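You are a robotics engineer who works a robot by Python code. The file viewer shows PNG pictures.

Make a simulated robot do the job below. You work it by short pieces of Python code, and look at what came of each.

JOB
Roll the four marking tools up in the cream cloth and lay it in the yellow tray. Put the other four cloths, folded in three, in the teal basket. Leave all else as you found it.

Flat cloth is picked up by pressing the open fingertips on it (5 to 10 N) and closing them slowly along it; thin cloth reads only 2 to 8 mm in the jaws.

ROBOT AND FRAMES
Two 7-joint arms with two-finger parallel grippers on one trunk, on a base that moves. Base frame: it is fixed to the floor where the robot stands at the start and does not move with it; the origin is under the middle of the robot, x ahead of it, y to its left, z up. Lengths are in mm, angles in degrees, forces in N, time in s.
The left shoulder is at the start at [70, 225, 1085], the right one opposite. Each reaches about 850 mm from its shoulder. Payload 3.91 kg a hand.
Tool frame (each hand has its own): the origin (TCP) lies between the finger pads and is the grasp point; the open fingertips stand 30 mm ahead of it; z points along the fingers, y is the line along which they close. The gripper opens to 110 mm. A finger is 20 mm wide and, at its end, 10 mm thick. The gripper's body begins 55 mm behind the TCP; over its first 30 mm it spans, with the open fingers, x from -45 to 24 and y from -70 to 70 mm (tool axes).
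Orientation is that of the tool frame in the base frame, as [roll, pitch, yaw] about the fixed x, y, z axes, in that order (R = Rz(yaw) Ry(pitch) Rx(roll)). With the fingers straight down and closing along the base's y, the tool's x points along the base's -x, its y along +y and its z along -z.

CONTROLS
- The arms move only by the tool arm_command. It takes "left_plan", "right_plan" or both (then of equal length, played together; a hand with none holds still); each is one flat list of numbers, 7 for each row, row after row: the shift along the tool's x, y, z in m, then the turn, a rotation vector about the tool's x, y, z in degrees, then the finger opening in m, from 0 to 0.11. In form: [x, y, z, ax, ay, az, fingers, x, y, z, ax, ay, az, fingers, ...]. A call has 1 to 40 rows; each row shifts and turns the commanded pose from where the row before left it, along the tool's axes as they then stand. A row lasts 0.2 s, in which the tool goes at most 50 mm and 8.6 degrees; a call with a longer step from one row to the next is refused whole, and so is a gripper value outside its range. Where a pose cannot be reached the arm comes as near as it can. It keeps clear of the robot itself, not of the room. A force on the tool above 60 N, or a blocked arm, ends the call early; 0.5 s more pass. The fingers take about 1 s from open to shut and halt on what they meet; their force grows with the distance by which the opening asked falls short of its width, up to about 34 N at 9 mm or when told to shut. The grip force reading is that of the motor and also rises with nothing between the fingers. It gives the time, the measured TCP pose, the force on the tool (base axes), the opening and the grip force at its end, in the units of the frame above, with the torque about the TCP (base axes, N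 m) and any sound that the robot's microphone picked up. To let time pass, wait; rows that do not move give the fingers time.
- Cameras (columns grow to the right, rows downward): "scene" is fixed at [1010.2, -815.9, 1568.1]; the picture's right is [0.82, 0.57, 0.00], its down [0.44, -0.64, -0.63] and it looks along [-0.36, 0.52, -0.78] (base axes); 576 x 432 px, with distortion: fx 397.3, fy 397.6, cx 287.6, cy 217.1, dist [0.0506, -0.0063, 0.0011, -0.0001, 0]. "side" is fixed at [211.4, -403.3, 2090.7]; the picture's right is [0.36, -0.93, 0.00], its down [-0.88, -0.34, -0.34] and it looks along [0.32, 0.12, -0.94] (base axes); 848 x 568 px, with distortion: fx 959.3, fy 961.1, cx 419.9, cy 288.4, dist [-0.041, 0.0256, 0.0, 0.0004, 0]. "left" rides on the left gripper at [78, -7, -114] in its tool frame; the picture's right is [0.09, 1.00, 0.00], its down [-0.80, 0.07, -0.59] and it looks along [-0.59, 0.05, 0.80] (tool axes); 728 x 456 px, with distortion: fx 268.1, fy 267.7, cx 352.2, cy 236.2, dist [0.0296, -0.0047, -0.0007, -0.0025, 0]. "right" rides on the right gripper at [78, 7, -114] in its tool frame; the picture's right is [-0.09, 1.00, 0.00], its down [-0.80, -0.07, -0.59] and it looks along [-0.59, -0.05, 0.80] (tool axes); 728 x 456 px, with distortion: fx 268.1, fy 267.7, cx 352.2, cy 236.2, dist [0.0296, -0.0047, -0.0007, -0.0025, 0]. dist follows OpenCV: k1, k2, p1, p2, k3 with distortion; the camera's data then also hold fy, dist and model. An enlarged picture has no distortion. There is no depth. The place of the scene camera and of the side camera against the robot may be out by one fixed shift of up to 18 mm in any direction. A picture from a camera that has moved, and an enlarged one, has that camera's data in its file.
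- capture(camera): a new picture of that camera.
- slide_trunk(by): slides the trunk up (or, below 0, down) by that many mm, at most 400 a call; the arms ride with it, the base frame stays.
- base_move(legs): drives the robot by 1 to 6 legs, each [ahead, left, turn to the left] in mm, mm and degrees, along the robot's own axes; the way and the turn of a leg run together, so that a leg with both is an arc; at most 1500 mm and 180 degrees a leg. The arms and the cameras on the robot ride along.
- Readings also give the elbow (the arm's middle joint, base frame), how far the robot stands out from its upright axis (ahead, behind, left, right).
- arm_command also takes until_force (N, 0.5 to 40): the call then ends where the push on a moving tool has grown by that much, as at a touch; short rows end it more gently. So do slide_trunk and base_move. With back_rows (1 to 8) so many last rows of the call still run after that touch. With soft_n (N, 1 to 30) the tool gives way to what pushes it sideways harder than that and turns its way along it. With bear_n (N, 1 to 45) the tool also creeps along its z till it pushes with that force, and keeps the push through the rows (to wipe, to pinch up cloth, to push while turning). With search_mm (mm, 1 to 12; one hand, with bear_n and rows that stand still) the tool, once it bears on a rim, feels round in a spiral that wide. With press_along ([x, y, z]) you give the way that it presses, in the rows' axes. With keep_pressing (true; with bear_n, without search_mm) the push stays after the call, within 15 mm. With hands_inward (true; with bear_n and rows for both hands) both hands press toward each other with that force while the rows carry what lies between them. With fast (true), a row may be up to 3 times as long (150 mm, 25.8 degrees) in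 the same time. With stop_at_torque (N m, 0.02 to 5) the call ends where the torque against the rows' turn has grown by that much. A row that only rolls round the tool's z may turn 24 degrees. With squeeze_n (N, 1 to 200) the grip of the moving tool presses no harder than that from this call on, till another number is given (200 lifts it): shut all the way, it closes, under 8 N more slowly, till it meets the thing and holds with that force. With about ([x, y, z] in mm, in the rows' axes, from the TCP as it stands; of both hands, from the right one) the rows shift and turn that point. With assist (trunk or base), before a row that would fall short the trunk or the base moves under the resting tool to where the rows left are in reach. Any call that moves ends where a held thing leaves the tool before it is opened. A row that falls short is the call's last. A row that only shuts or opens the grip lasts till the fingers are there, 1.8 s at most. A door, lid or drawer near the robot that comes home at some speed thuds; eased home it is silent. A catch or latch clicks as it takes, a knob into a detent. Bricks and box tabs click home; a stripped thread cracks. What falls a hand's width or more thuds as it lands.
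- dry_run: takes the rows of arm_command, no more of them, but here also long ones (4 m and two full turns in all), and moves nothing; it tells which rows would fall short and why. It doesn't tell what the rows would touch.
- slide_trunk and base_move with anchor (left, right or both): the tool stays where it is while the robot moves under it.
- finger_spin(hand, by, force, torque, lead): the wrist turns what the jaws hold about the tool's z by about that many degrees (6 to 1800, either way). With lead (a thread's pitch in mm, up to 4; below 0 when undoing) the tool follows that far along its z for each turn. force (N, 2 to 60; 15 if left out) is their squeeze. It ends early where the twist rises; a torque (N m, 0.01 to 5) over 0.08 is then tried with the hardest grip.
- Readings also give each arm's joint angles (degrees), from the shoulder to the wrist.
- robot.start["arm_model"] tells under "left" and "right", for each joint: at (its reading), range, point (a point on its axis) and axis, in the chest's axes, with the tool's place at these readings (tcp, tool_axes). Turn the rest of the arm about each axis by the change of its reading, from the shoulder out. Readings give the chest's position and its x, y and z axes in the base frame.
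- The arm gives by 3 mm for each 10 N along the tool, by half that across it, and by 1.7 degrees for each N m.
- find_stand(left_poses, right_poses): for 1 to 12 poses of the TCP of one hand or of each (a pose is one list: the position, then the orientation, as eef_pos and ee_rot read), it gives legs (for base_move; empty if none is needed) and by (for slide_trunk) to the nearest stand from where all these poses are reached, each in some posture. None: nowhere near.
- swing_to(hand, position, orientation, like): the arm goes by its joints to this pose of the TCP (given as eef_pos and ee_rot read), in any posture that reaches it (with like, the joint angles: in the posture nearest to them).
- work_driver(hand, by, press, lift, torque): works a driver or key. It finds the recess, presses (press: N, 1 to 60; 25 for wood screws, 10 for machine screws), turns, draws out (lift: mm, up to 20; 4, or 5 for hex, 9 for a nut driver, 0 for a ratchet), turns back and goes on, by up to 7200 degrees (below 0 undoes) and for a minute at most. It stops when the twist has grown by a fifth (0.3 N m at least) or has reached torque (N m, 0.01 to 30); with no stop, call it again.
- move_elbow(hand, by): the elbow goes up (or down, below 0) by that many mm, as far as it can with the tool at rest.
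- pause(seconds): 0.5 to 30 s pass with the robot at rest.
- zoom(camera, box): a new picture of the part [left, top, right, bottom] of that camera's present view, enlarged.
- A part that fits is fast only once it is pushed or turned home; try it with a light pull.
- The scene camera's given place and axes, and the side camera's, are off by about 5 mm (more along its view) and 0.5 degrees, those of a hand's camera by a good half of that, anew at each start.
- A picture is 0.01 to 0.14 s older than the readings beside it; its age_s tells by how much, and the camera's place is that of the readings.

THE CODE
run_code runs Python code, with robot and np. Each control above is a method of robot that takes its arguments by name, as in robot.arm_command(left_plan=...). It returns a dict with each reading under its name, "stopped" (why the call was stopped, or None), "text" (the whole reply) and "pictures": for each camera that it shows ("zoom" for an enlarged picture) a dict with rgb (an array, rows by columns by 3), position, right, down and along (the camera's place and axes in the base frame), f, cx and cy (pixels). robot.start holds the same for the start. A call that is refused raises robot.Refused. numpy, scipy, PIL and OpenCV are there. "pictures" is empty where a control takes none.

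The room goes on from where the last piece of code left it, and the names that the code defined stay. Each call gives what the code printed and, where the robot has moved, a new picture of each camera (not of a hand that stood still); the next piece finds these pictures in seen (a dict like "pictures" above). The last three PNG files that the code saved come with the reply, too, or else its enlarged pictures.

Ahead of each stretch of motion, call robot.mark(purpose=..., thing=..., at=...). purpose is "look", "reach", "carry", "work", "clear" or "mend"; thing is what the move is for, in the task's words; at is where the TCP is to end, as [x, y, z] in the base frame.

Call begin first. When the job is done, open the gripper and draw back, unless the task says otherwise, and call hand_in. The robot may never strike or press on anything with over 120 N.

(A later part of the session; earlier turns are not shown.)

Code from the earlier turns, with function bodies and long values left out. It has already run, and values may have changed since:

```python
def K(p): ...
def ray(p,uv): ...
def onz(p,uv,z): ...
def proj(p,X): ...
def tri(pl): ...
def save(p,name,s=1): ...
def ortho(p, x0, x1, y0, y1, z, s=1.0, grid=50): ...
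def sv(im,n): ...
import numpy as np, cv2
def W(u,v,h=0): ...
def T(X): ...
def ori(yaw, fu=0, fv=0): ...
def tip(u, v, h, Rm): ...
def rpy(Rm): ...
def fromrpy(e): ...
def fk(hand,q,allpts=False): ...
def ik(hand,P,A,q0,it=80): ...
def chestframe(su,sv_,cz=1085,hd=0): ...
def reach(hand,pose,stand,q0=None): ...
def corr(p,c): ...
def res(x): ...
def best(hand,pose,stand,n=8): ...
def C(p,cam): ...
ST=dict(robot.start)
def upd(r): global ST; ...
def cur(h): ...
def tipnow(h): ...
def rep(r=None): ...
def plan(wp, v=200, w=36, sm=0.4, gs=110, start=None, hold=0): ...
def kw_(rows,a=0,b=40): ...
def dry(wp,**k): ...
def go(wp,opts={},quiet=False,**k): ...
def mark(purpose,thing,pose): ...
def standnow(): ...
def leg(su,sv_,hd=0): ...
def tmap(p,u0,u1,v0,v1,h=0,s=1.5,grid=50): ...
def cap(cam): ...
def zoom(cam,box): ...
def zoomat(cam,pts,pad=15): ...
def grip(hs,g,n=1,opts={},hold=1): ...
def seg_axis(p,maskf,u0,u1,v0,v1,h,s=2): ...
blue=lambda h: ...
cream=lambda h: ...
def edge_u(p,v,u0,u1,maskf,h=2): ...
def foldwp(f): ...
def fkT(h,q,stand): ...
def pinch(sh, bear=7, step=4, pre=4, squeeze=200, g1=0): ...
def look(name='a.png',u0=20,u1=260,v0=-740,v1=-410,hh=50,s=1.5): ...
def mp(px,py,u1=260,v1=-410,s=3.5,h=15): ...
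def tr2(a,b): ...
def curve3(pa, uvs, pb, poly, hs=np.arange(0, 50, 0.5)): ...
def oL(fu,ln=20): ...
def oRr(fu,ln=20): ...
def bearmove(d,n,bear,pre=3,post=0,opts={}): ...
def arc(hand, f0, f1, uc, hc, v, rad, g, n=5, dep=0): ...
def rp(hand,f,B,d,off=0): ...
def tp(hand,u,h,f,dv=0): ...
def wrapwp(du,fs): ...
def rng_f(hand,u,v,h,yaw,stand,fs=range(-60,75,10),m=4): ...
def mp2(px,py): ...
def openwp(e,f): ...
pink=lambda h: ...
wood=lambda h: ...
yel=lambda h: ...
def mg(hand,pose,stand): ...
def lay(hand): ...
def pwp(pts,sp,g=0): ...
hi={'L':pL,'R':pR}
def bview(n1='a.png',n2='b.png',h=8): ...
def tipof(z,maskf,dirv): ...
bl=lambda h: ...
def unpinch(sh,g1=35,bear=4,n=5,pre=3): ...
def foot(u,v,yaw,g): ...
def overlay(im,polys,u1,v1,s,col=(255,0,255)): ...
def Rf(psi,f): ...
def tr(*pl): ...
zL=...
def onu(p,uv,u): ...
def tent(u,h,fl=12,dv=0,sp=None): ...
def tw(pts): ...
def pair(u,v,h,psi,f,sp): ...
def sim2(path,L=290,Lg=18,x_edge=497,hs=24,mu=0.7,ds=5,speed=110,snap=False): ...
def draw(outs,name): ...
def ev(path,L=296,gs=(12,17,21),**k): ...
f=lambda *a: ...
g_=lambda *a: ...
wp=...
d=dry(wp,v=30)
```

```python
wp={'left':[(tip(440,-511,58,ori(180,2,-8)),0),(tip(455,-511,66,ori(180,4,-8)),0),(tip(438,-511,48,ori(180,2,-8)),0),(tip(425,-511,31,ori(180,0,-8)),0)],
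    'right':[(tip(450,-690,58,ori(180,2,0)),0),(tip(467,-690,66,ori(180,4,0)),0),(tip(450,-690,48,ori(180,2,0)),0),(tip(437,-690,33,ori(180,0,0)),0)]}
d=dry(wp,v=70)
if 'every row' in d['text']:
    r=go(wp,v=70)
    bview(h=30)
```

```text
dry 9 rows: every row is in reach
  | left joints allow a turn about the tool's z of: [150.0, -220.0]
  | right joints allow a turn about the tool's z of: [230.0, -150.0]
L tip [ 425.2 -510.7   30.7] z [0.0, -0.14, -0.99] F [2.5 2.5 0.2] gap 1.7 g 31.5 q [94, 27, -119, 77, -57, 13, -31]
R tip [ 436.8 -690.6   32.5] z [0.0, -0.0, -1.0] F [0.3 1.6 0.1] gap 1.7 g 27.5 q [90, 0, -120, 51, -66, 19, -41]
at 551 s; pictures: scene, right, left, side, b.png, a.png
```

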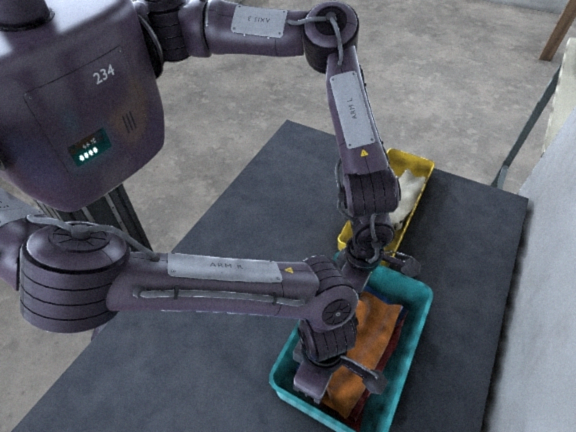

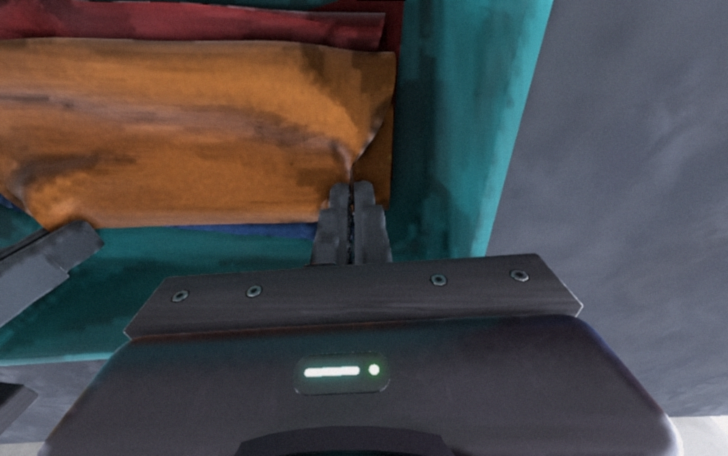

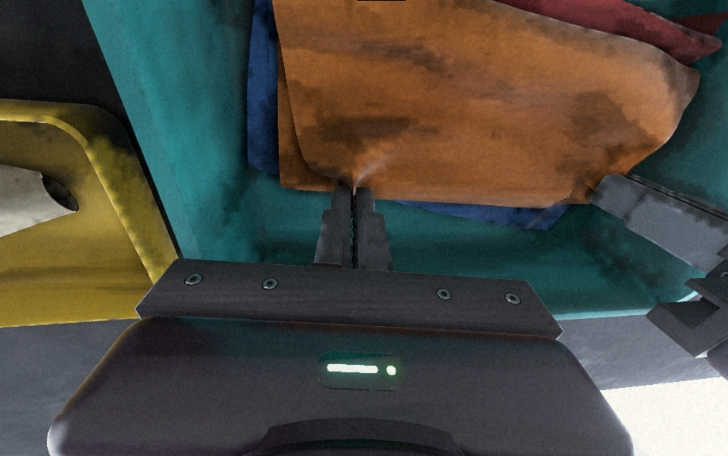

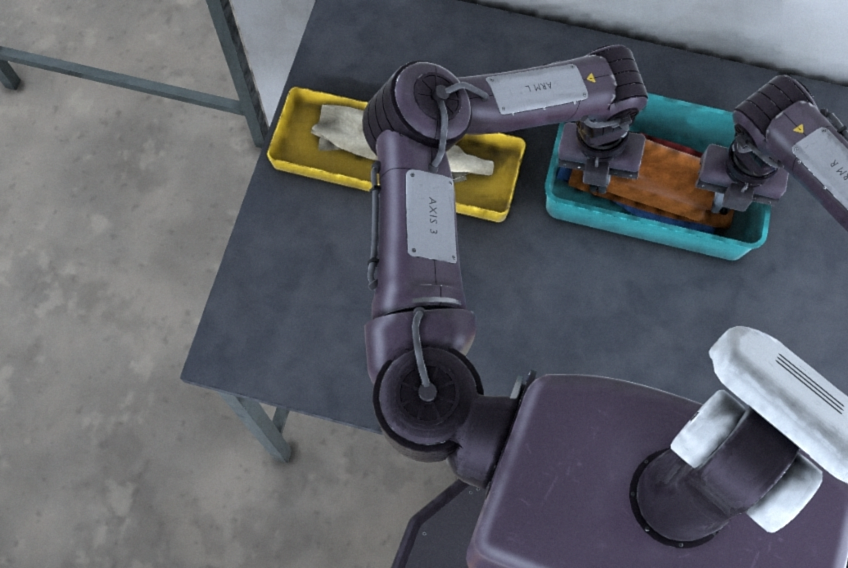

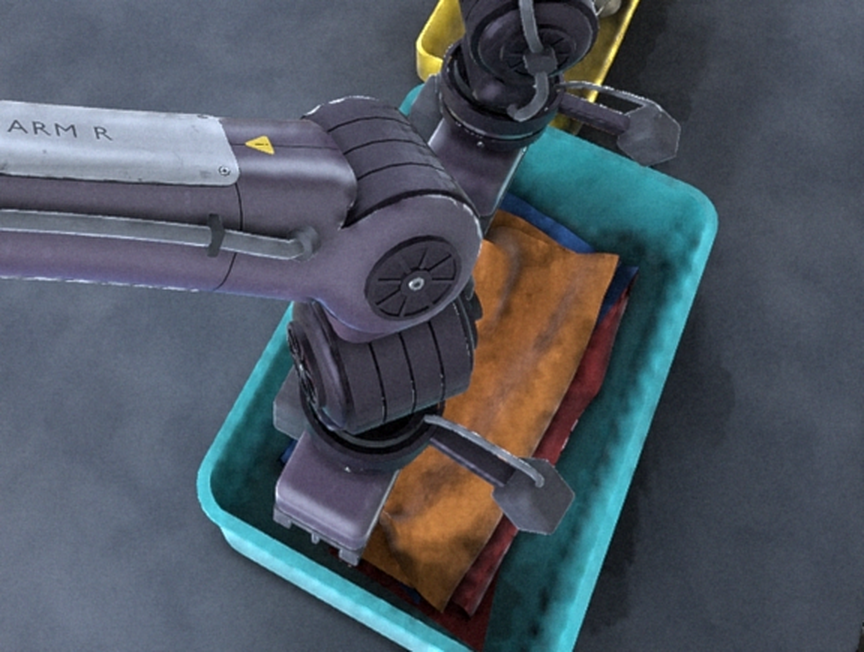

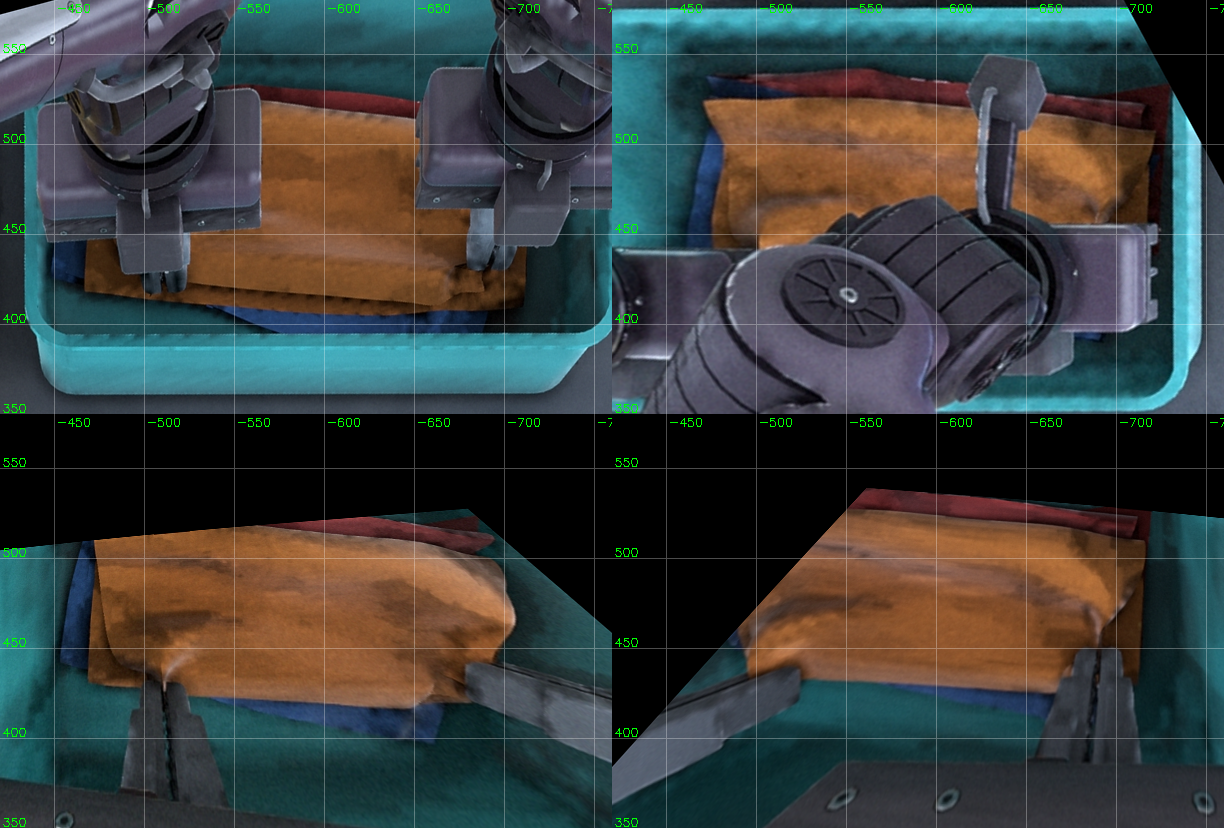

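```python
RLq=ori(180,0,-6);RRq=ori(180,0,0)
wp={'left':[(tip(425,-511,22,RLq),0,40),(tip(425,-495,21,RLq),30,22),(tip(424,-493,50,RLq),32,90),(tip(405,-490,150,Rf(172,6)),46)],
    'right':[(tip(437,-690,27,RRq),0,40),(tip(436,-701,27,RRq),23,16),(tip(434,-701,55,RRq),24,90),(tip(405,-705,150,Rf(172,6)),40)]}
d=dry(wp,v=170,gs=45)
if 'every row' in d['text']:
    mark('clear','orange cloth',wp['right'][-1][0])
    r=go(wp,v=170,gs=45)
    bview(h=30)
```

```text
dry 12 rows: every row is in reach
  | left joints allow a turn about the tool's z of: [150.0, -210.0]
  | right joints allow a turn about the tool's z of: [200.0, -170.0]
L tip [ 405.2 -490.   150.2] z [0.1, -0.01, -1.0] F [3.  3.2 0.7] gap 46.4 g 0.0 q [110, 31, -118, 94, -70, 11, -30]
R tip [ 404.9 -705.5  150.2] z [0.1, -0.02, -0.99] F [-0.6  1.1 -0.2] gap 40.0 g 0.1 q [105, 15, -111, 80, -73, 11, -23]
at 554 s; pictures: scene, right, left, side, b.png, a.png
```

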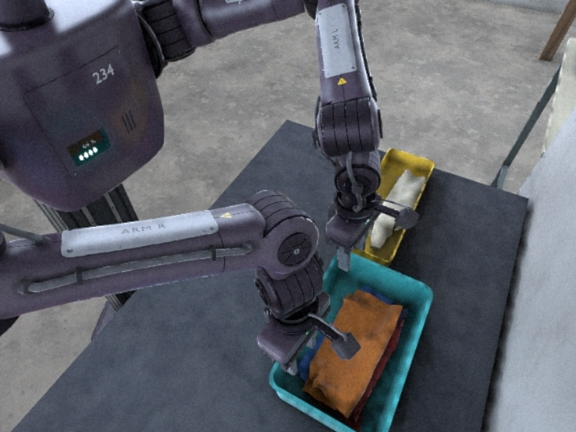

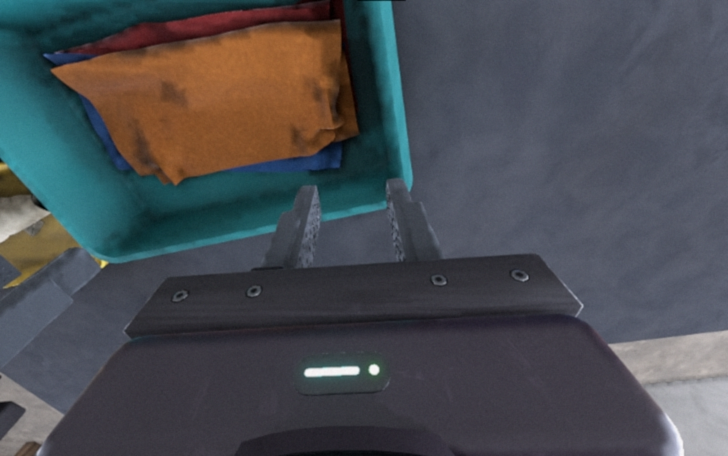

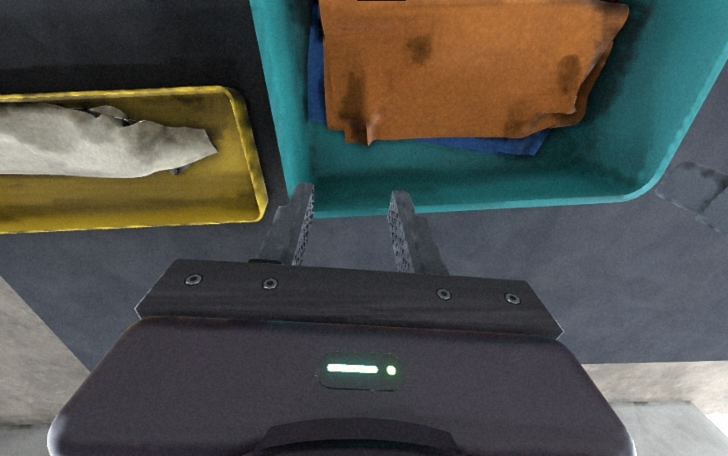

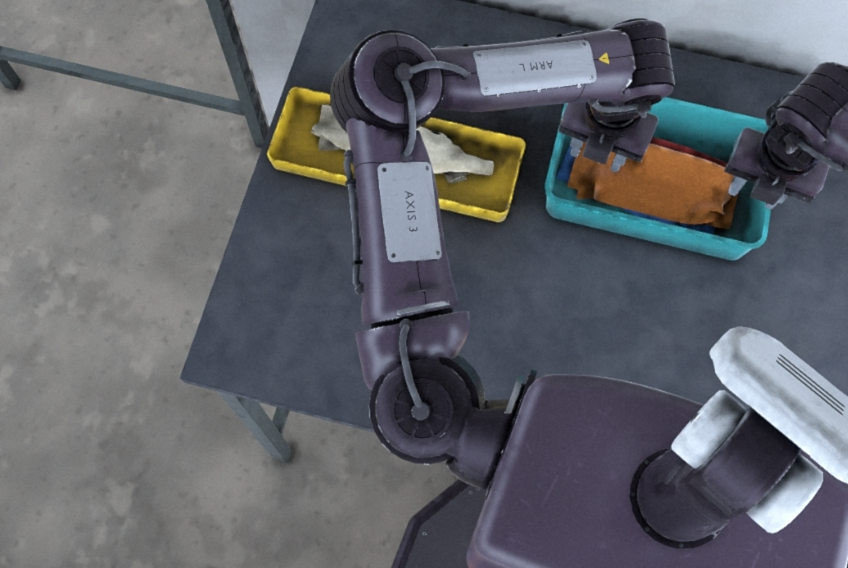

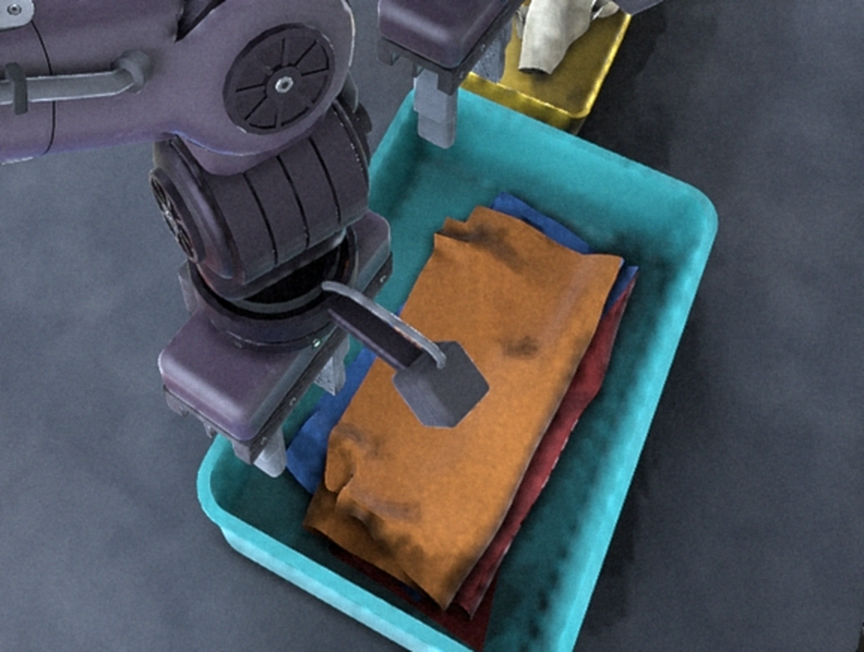

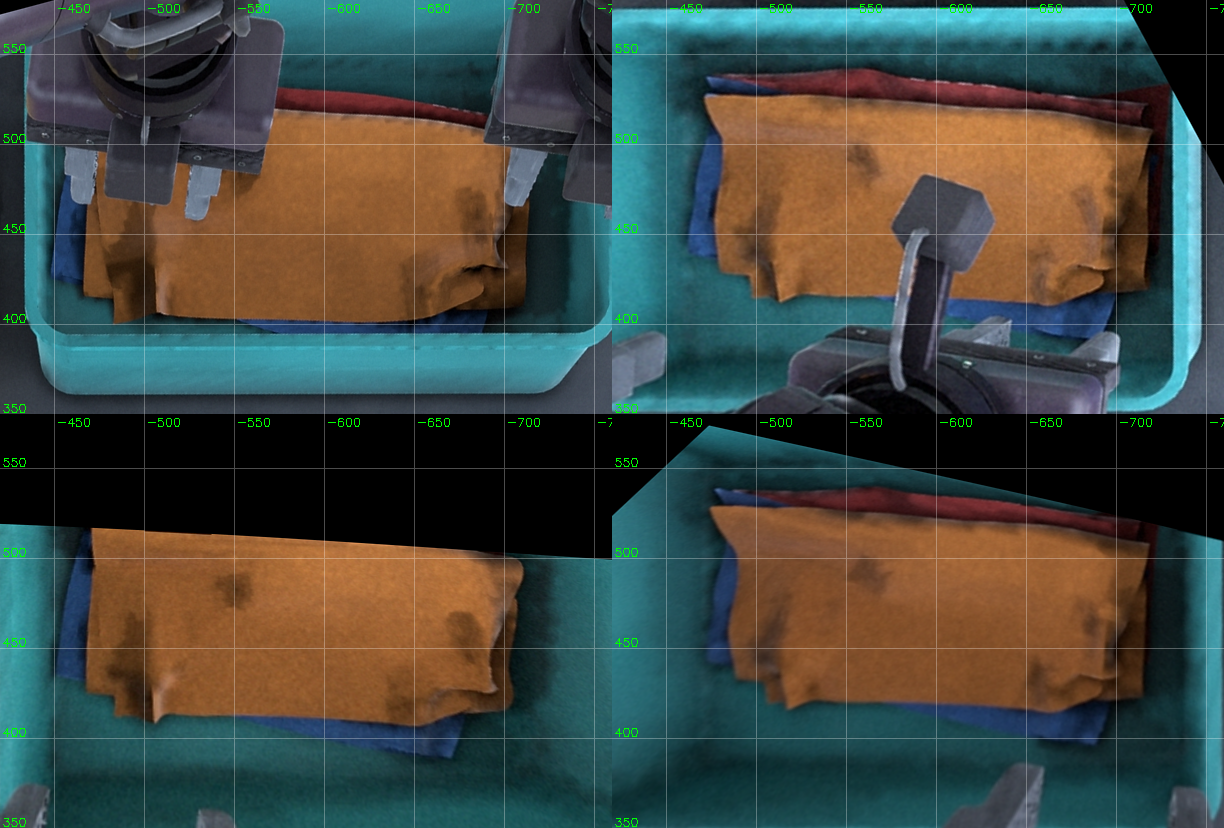

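```python
print(robot.start.get('stands out'),ST['stands out'],standnow())
sv(np.hstack([tmap(hi['G1z'],320,570,-1480,-1200,3,2.4,50),tmap(hi['R2'],320,570,-1480,-1200,3,2.4,50)]),'a.png')
sv(tmap(hi['G1'],-500,300,-1600,-700,-700,1,100),'b.png')
poses=[('left',tip(456,-1228,4,ori(92))),('left',tip(520,-1215,15,ori(100))),('right',tip(370,-1245,4,ori(116))),('right',tip(350,-1250,4,ori(110)))]
for su,sv_,hd in[(-80,-1130,-25),(-100,-1100,-25),(-100,-1100,-35),(-110,-1060,-30),(-120,-1130,-20),(-130,-1150,-15),(-90,-1060,-40)]:
    print((su,sv_,hd),[[mg(h,p,(su,sv_,cz,hd)) for h,p in poses] for cz in(1216,1265)])
```

```text
[520.0, 260.0, 400.0, 540.0] [650.0, 260.0, 440.0, 360.0] (array([-144.2, -590.9]), -5.949999999999999, 1215.3)
(-80, -1130, -25) [[23, 22, 12, 11], [22, 21, 14, 15]]
(-100, -1100, -25) [[22, 20, 12, 12], [21, 18, 14, 16]]
(-100, -1100, -35) [[23, 22, -6, 6], [22, 21, 1, 3]]
(-110, -1060, -30) [[22, 20, 11, 12], [21, 18, 8, 14]]
(-120, -1130, -20) [[21, 17, 12, 12], [19, 13, 14, 15]]
(-130, -1150, -15) [[20, 5, 12, 12], [17, -8, 16, 16]]
(-90, -1060, -40) [[24, 23, -18, 5], [22, 22, -7, 1]]
at 554 s; pictures: a.png, b.png
```

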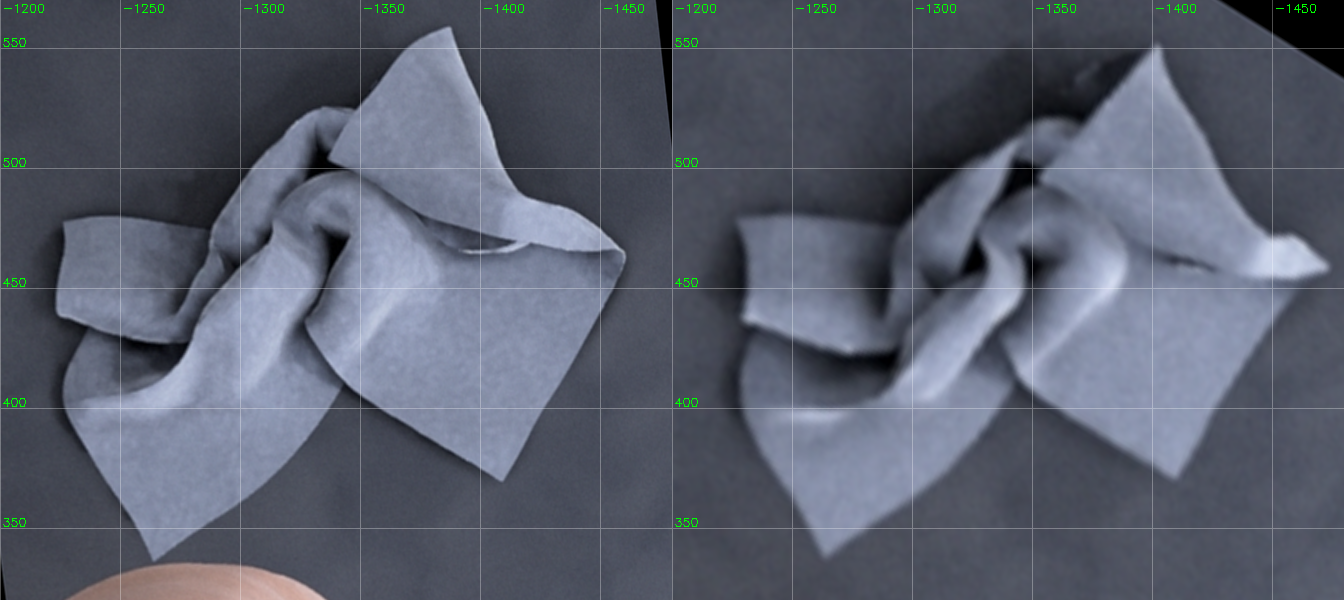

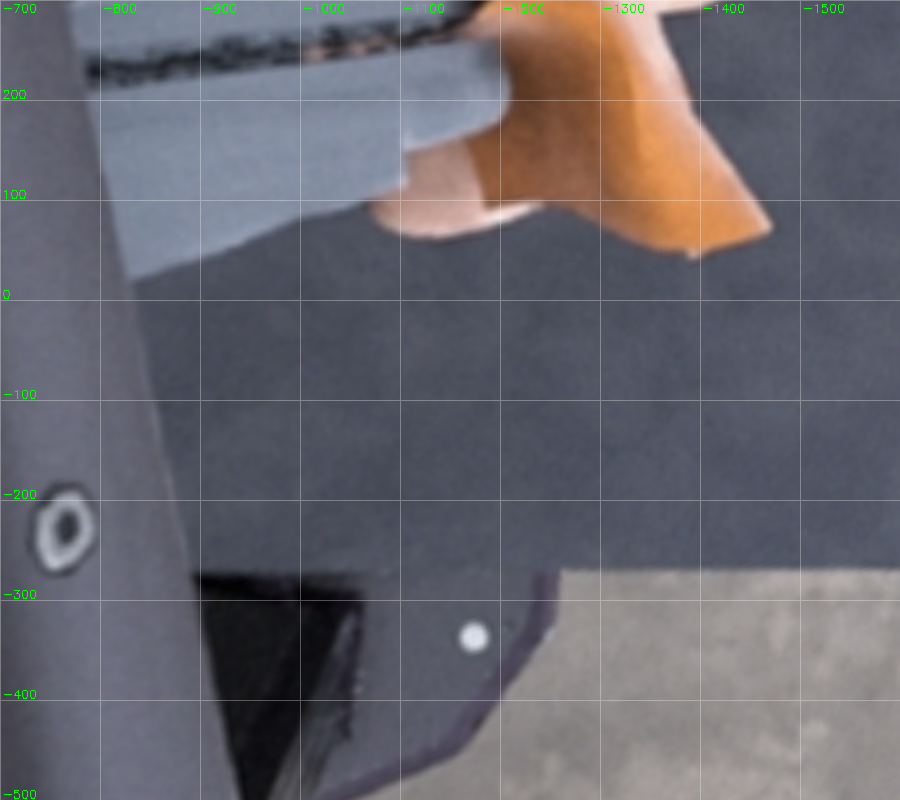

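```python
robot.mark(purpose='reach',thing='grey cloth',at=[float(x) for x in tip(368,-1246,60,ori(120))[0]])
r=upd(robot.base_move(legs=[leg(-112,-1105,-22)]));rep(r);print(standnow())
hi['GL0']=cap('left');hi['GR0']=cap('right')
wp={'left':[(tip(505,-1205,95,ori(100,0,0)),44)],'right':[(tip(345,-1258,60,ori(120)),47)]}
d=dry(wp)
save(zoomat('right',[(330,-1210,0),(560,-1210,0),(330,-1470,0),(560,-1470,0)],5),'a.png',1.3)
save(zoomat('left',[(330,-1210,0),(500,-1210,0),(330,-1350,0),(500,-1350,0)],5),'b.png',1.3)
```

```text
L tip [  442.5 -1163.3   149.9] z [0.09, -0.03, -1.0] F [0.6 0.8 0.5] gap 46.4 g 0.1 q [110, 31, -118, 94, -69, 11, -30]
R tip [  381.  -1369.5   150. ] z [0.09, -0.04, -0.99] F [0.5 1.4 0.5] gap 40.0 g 0.1 q [105, 14, -111, 80, -73, 11, -23]
(array([ -117.4, -1103. ]), -22.65, 1215.3)
dry 10 rows: every row is in reach
at 557 s; pictures: scene, right, left, side, a.png, b.png
```

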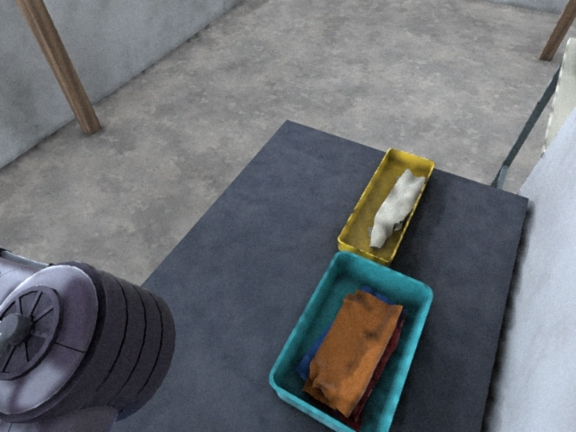

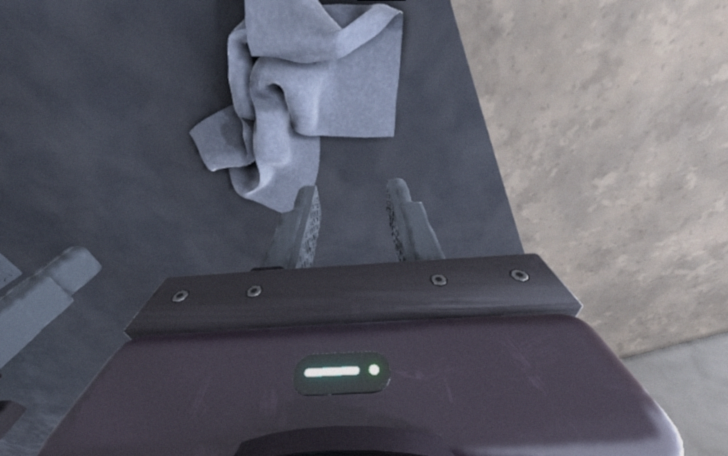

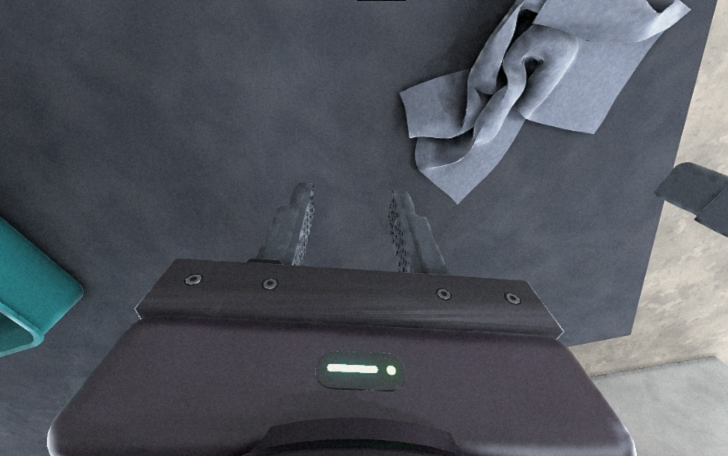

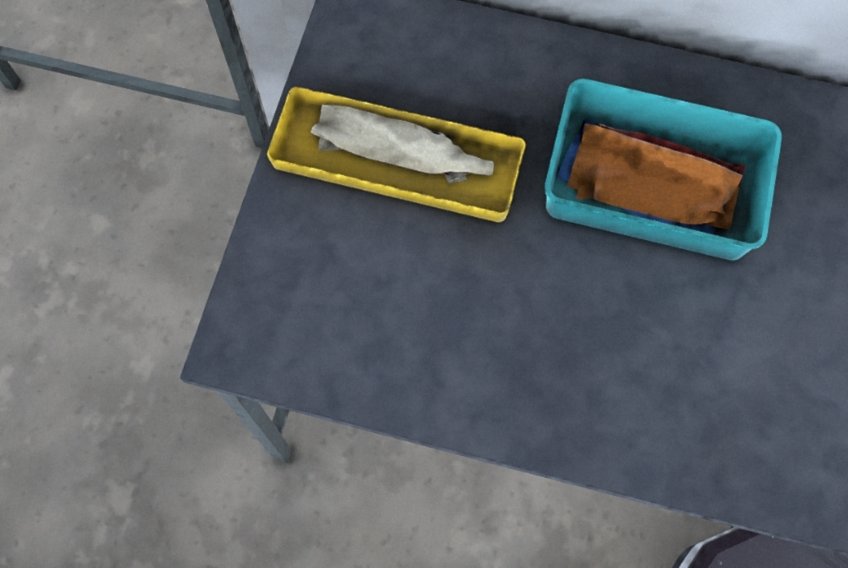

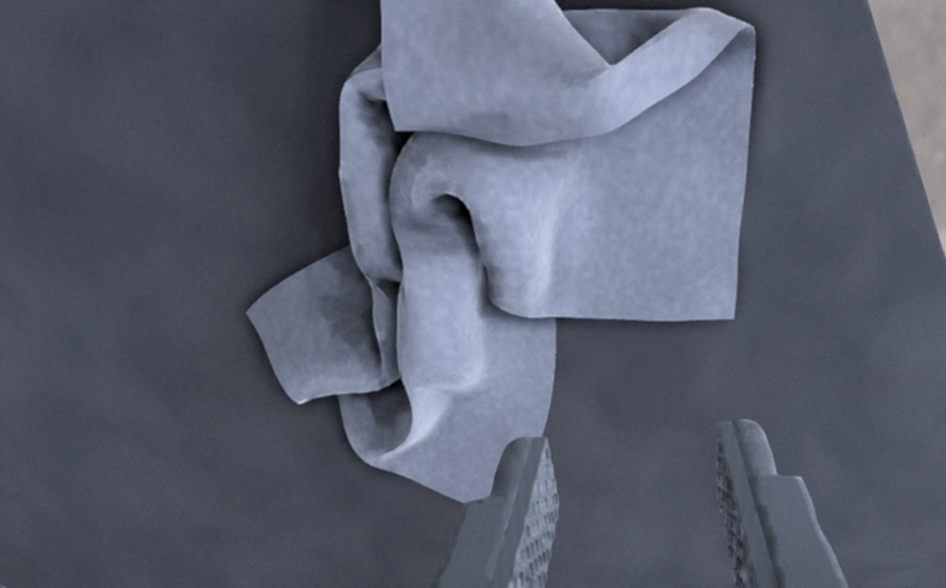

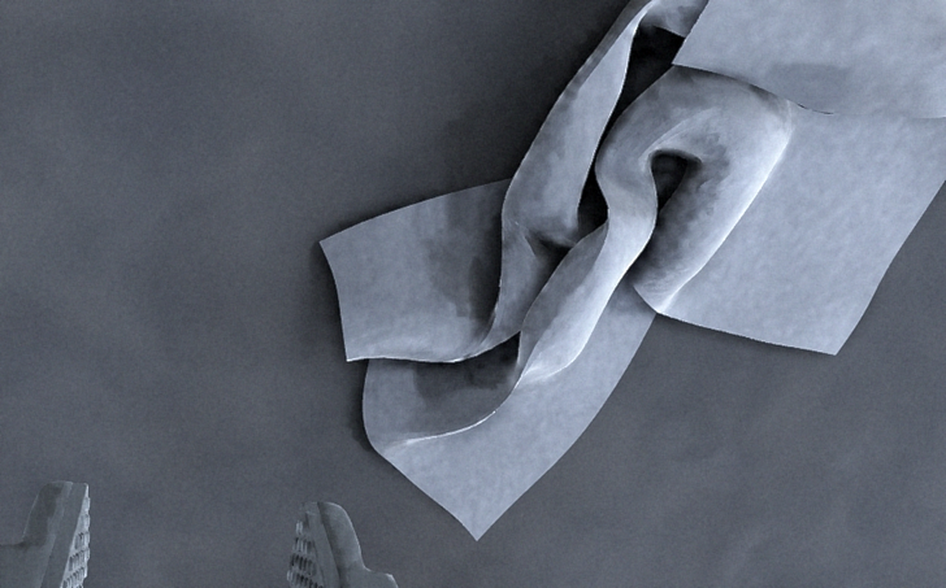

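```python
zr=zoomat('right',[(330,-1210,0),(560,-1210,0),(330,-1470,0),(560,-1470,0)],5);zl=zoomat('left',[(330,-1210,0),(500,-1210,0),(330,-1350,0),(500,-1350,0)],5)
for n,a,b in[('G1',(248,313),(319,241)),('fold',(300,404),(347,361)),('bend',(372,464),(380,452)),('G2',(466,503),(478,541)),('G3',(734,318),(835,354)),('G4fold',(395,130),(672,64))]:
    print(n,tr((zr,f(*a)),(zl,f(*b))))
c=zL['rgb'][0:90,140:300];sv(cv2.resize(c,None,fx=7,fy=7,interpolation=cv2.INTER_CUBIC),'a.png')
save(zoom('left',[385,75,475,165]),'b.png',1.4)
```

```text
G1 (array([  474.8, -1225.3,    -1.5]), [3.8, 3.8])
fold (array([  433.3, -1223.4,    11.5]), [3.9, 3.9])
bend (array([  393.4, -1228.8,     6.7]), [4.9, 4.9])
G2 (array([  352.8, -1259. ,    19.9]), [10.2, 10.2])
G3 (array([  366.5, -1410.2,    -3.6]), [3.9, 3.9])
G4fold (array([  488.2, -1333.4,    28.3]), [4.2, 4.2])
at 557 s; pictures: a.png, b.png
```

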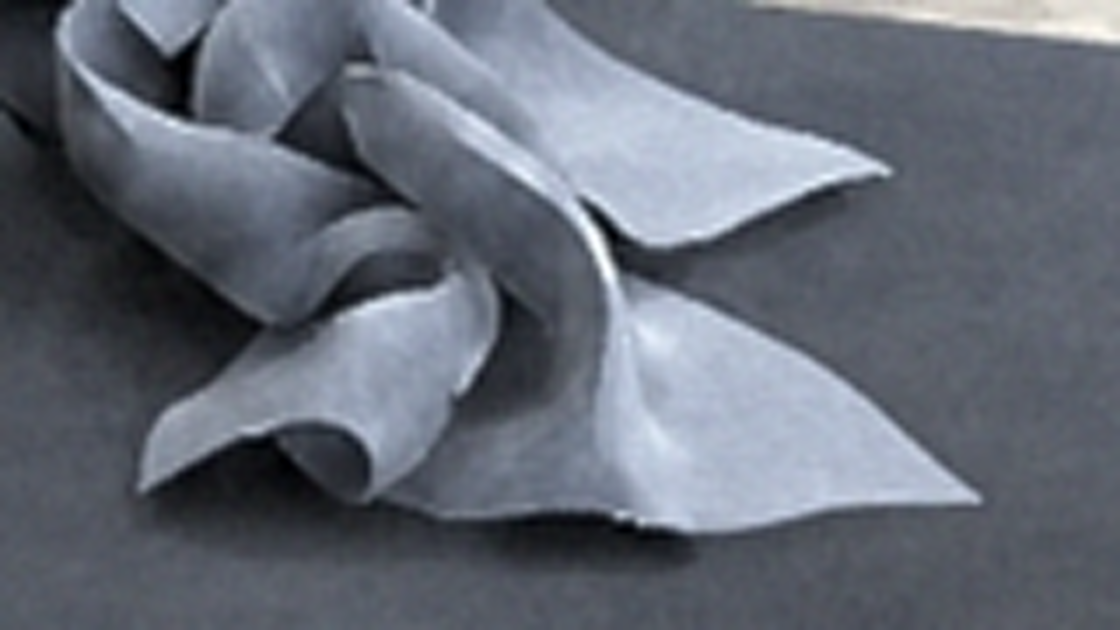

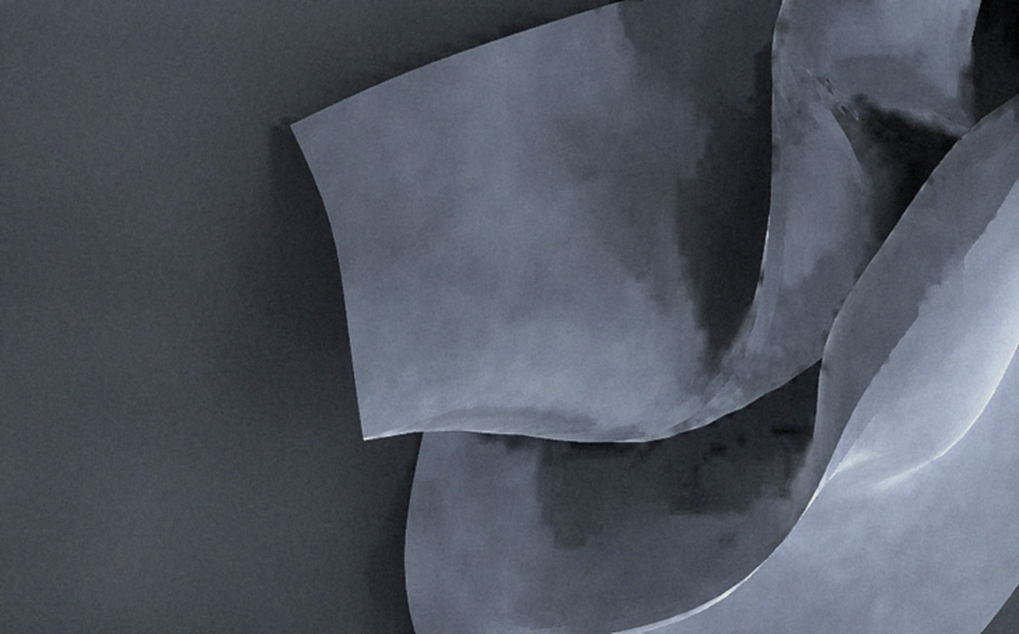

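```python
wp={'left':[(tip(490,-1185,130,ori(125,2,0)),46),(tip(528,-1212,85,ori(100,4,0)),46)],'right':[(tip(362,-1290,115,ori(135,2,0)),46),(tip(364,-1247,34,ori(120)),47)]}
d=dry(wp)
if 'every row' in d['text']:
    mark('reach','grey cloth',tip(367,-1246,6,ori(120)))
    r=go(wp)
    pR=cap('right');pL=cap('left')
    sv(np.hstack([overlay(tmap(p,320,450,-1310,-1200,2,5,20),foot(367,-1247,120,47),450,-1200,5) for p in(pR,pL)]),'a.png')
```

```text
dry 10 rows: every row is in reach
  | left joints allow a turn about the tool's z of: [90.0, -290.0]
  | right joints allow a turn about the tool's z of: [160.0, -220.0]
L tip [  528.4 -1212.4    85.3] z [0.07, -0.0, -1.0] F [2.4 1.  0.7] gap 46.4 g 0.1 q [99, 10, -126, 56, -64, 23, -98]
R tip [  364.4 -1246.1    33.5] z [-0.0, -0.0, -1.0] F [-1.3  0.6  0.2] gap 47.0 g 0.1 q [91, -4, -114, 68, -68, 9, 20]
at 560 s; pictures: scene, right, left, side, a.png
```

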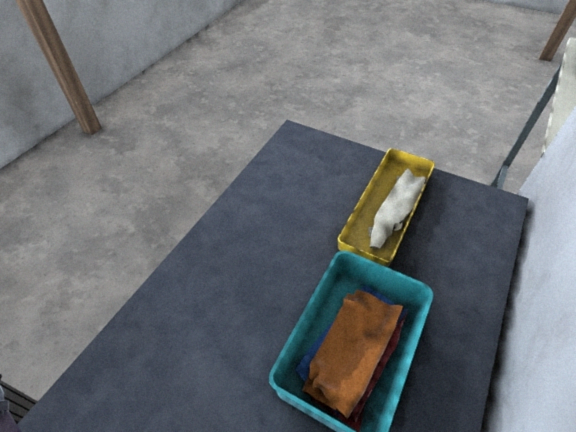

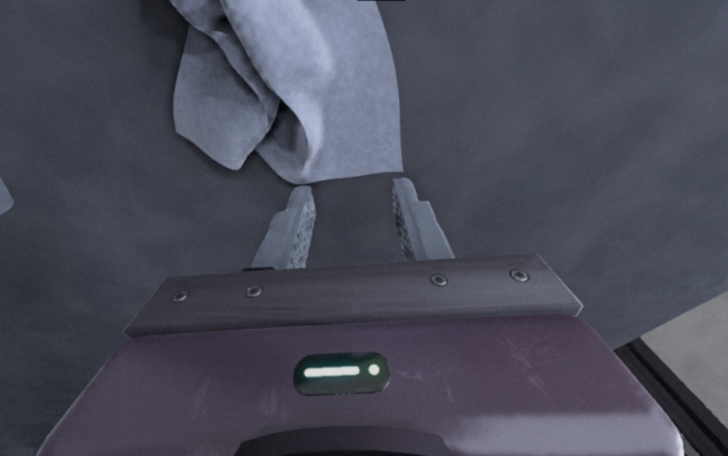

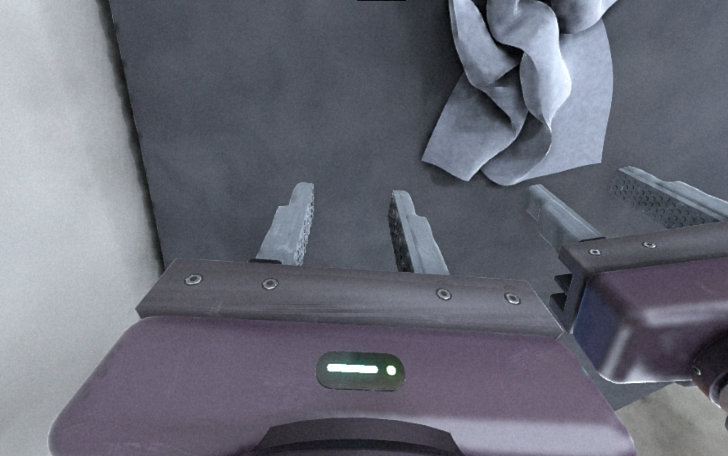

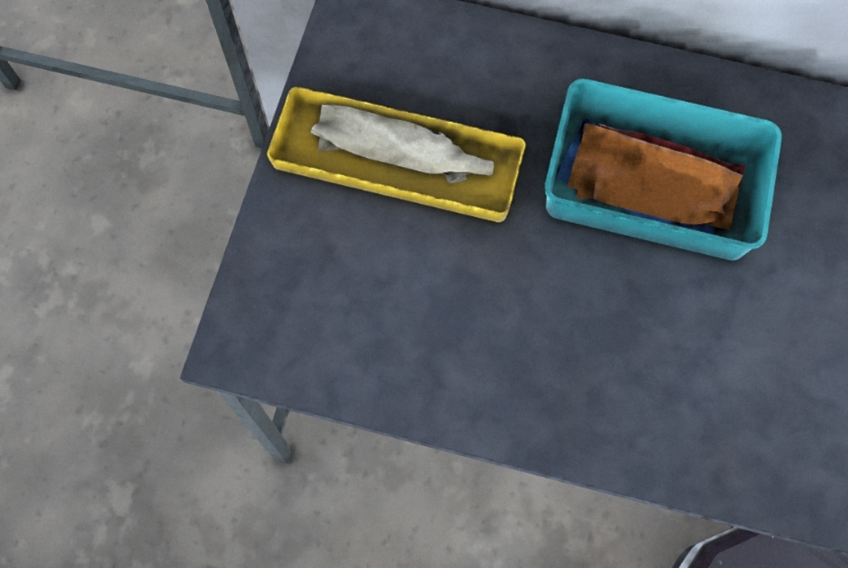

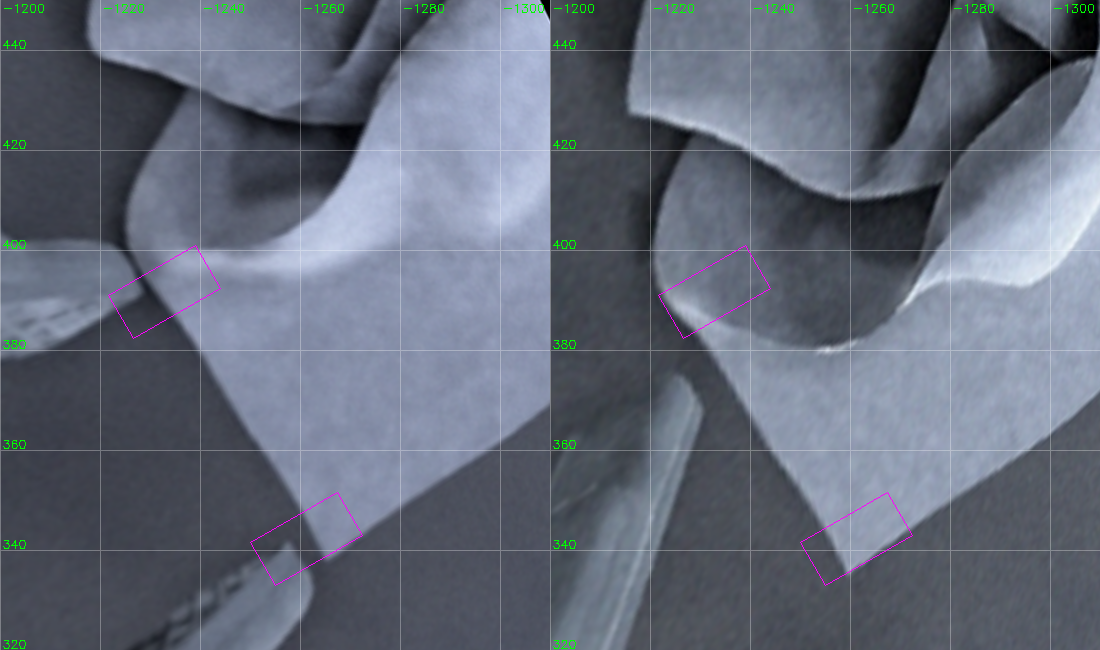

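```python
r=go({'right':[(tip(365.3,-1247.3,6,ori(123)),46)]},v=60,quiet=True)
r=pinch({'right':(6.7,4.4)},bear=6,step=6.7,pre=3)
if ST['right_finger_gap']>1.2:
    wp={'right':[(tip(365,-1240,10,ori(120)),0),(tip(295,-1225,10,ori(102)),0)]}
    d=dry(wp,v=90)
    if 'every row' in d['text']:
        mark('work','grey cloth (pull the pleat out of its edge)',wp['right'][-1][0])
        r=go(wp,v=90)
pL=cap('left');save(zoom('left',[380,20,660,220]),'b.png',1.4);sv(tmap(pL,280,520,-1340,-1190,2,4,20),'a.png')
```

```text
| right joints allow a turn about the tool's z of: [170.0, -210.0]
L tip [  528.1 -1212.1    85.5] z [0.07, -0.0, -1.0] F [2.8 1.4 0.5] gap 46.4 g 0.1 q [99, 10, -126, 55, -64, 23, -98]
R tip [  372.1 -1243.4     3.3] z [0.0, -0.0, -1.0] F [-2.1 -0.3  6.2] gap 1.7 g 21.0 q [87, -7, -117, 61, -65, 10, 16]
dry 7 rows: every row is in reach
  | right joints allow a turn about the tool's z of: [130.0, -240.0]
L tip [  528.5 -1212.3    85.3] z [0.07, -0.0, -1.0] F [ 1.6  2.5 -0.5] gap 46.4 g 0.0 q [99, 10, -126, 56, -64, 23, -98]
R tip [  294.7 -1225.1     7.1] z [-0.0, 0.0, -1.0] F [1.  1.6 0.2] gap 1.7 g 20.7 q [85, 3, -109, 83, -70, -3, 46]
at 566 s; pictures: scene, right, side, b.png, a.png
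```

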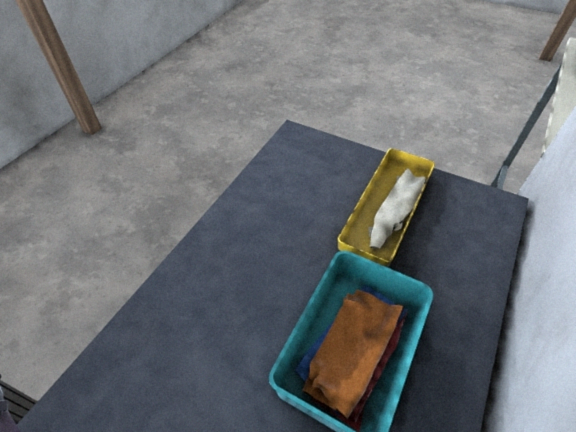

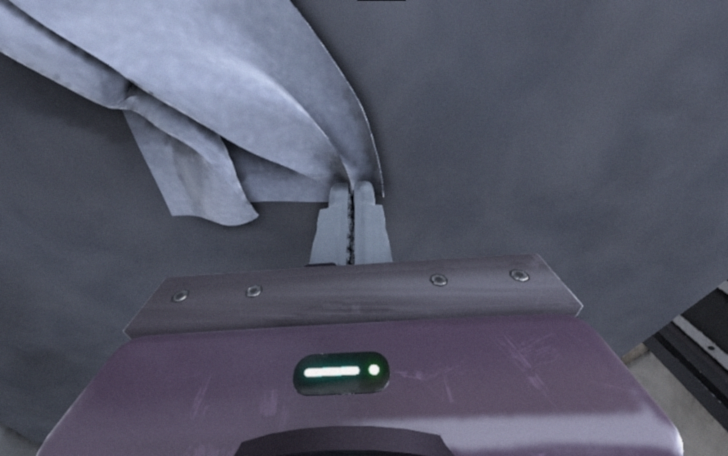

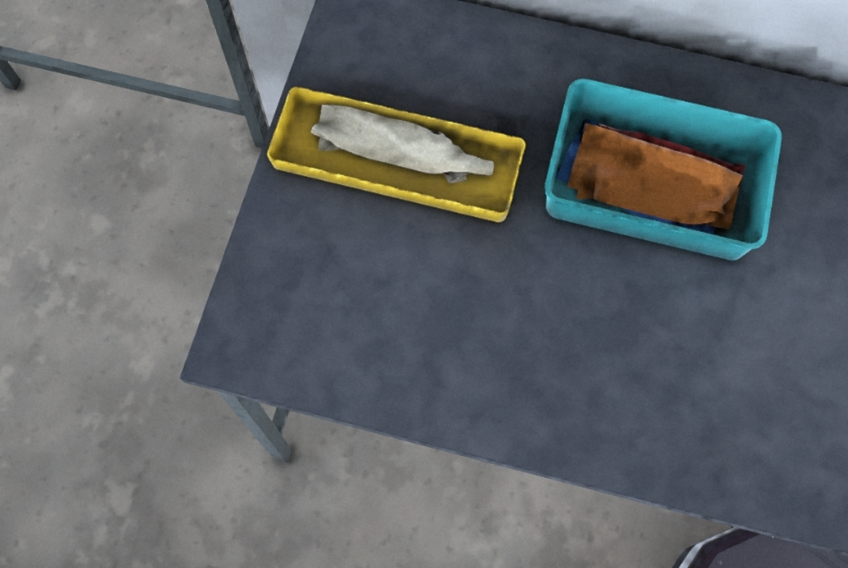

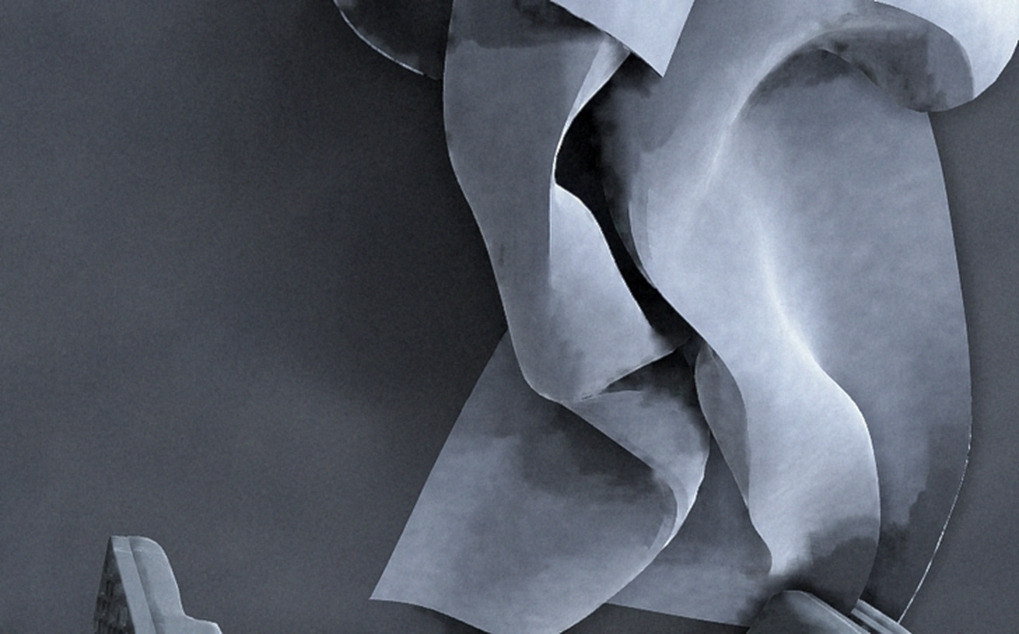

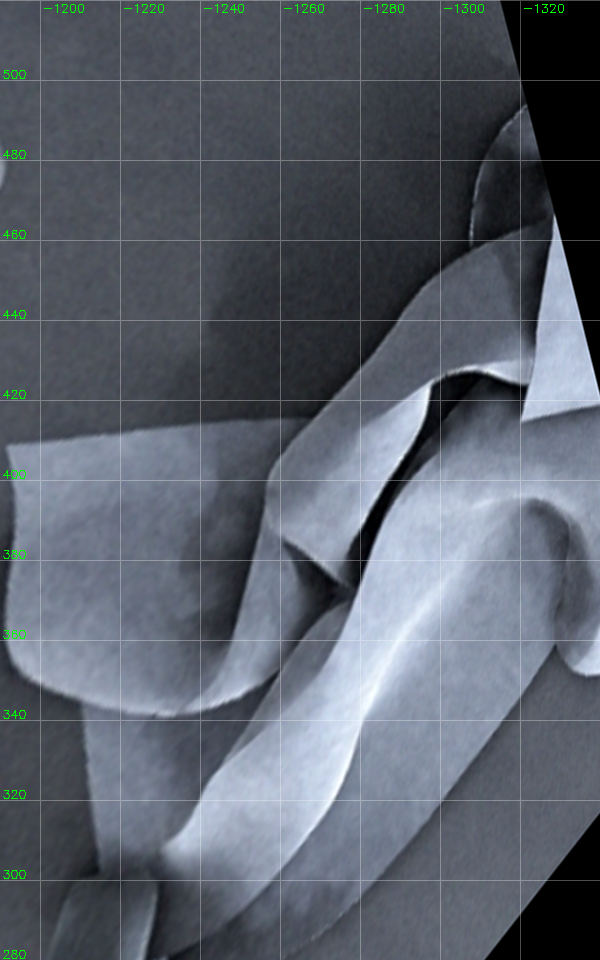

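```python
wp={'left':[(tip(450,-1205,60,ori(98,0,0)),10),(tip(406,-1203,22,ori(97,-4,0)),0),(tip(404,-1203,7,ori(97,-4,0)),0,50)],
    'right':[(tip(293,-1225,10,ori(101,16,3)),0),(tip(292,-1224,12,ori(100,22,4)),0),(tip(292,-1224,12,ori(100,22,4)),0)]}
d=dry(wp,v=130)
if 'every row' in d['text']:
    mark('reach','grey cloth (pin the far corner)',wp['left'][-1][0])
    r=go(wp,v=130)
    pL=cap('left');save(pL,'a.png',1.3)
```

```text
dry 9 rows: every row is in reach
  | left joints allow a turn about the tool's z of: [100.0, -270.0]
  | right joints allow a turn about the tool's z of: [320.0, -250.0]
L tip [  403.5 -1203.      6.7] z [-0.06, -0.0, -1.0] F [ 4.1  3.  -0.4] gap 0.0 g 25.4 q [93, 18, -122, 78, -60, 13, -89]
R tip [  291.8 -1224.1    12.2] z [0.37, 0.07, -0.93] F [1.4 0.6 1.2] gap 1.7 g 20.5 q [84, 15, -113, 105, -54, -30, 52]
at 568 s; pictures: scene, right, left, side, a.png
```

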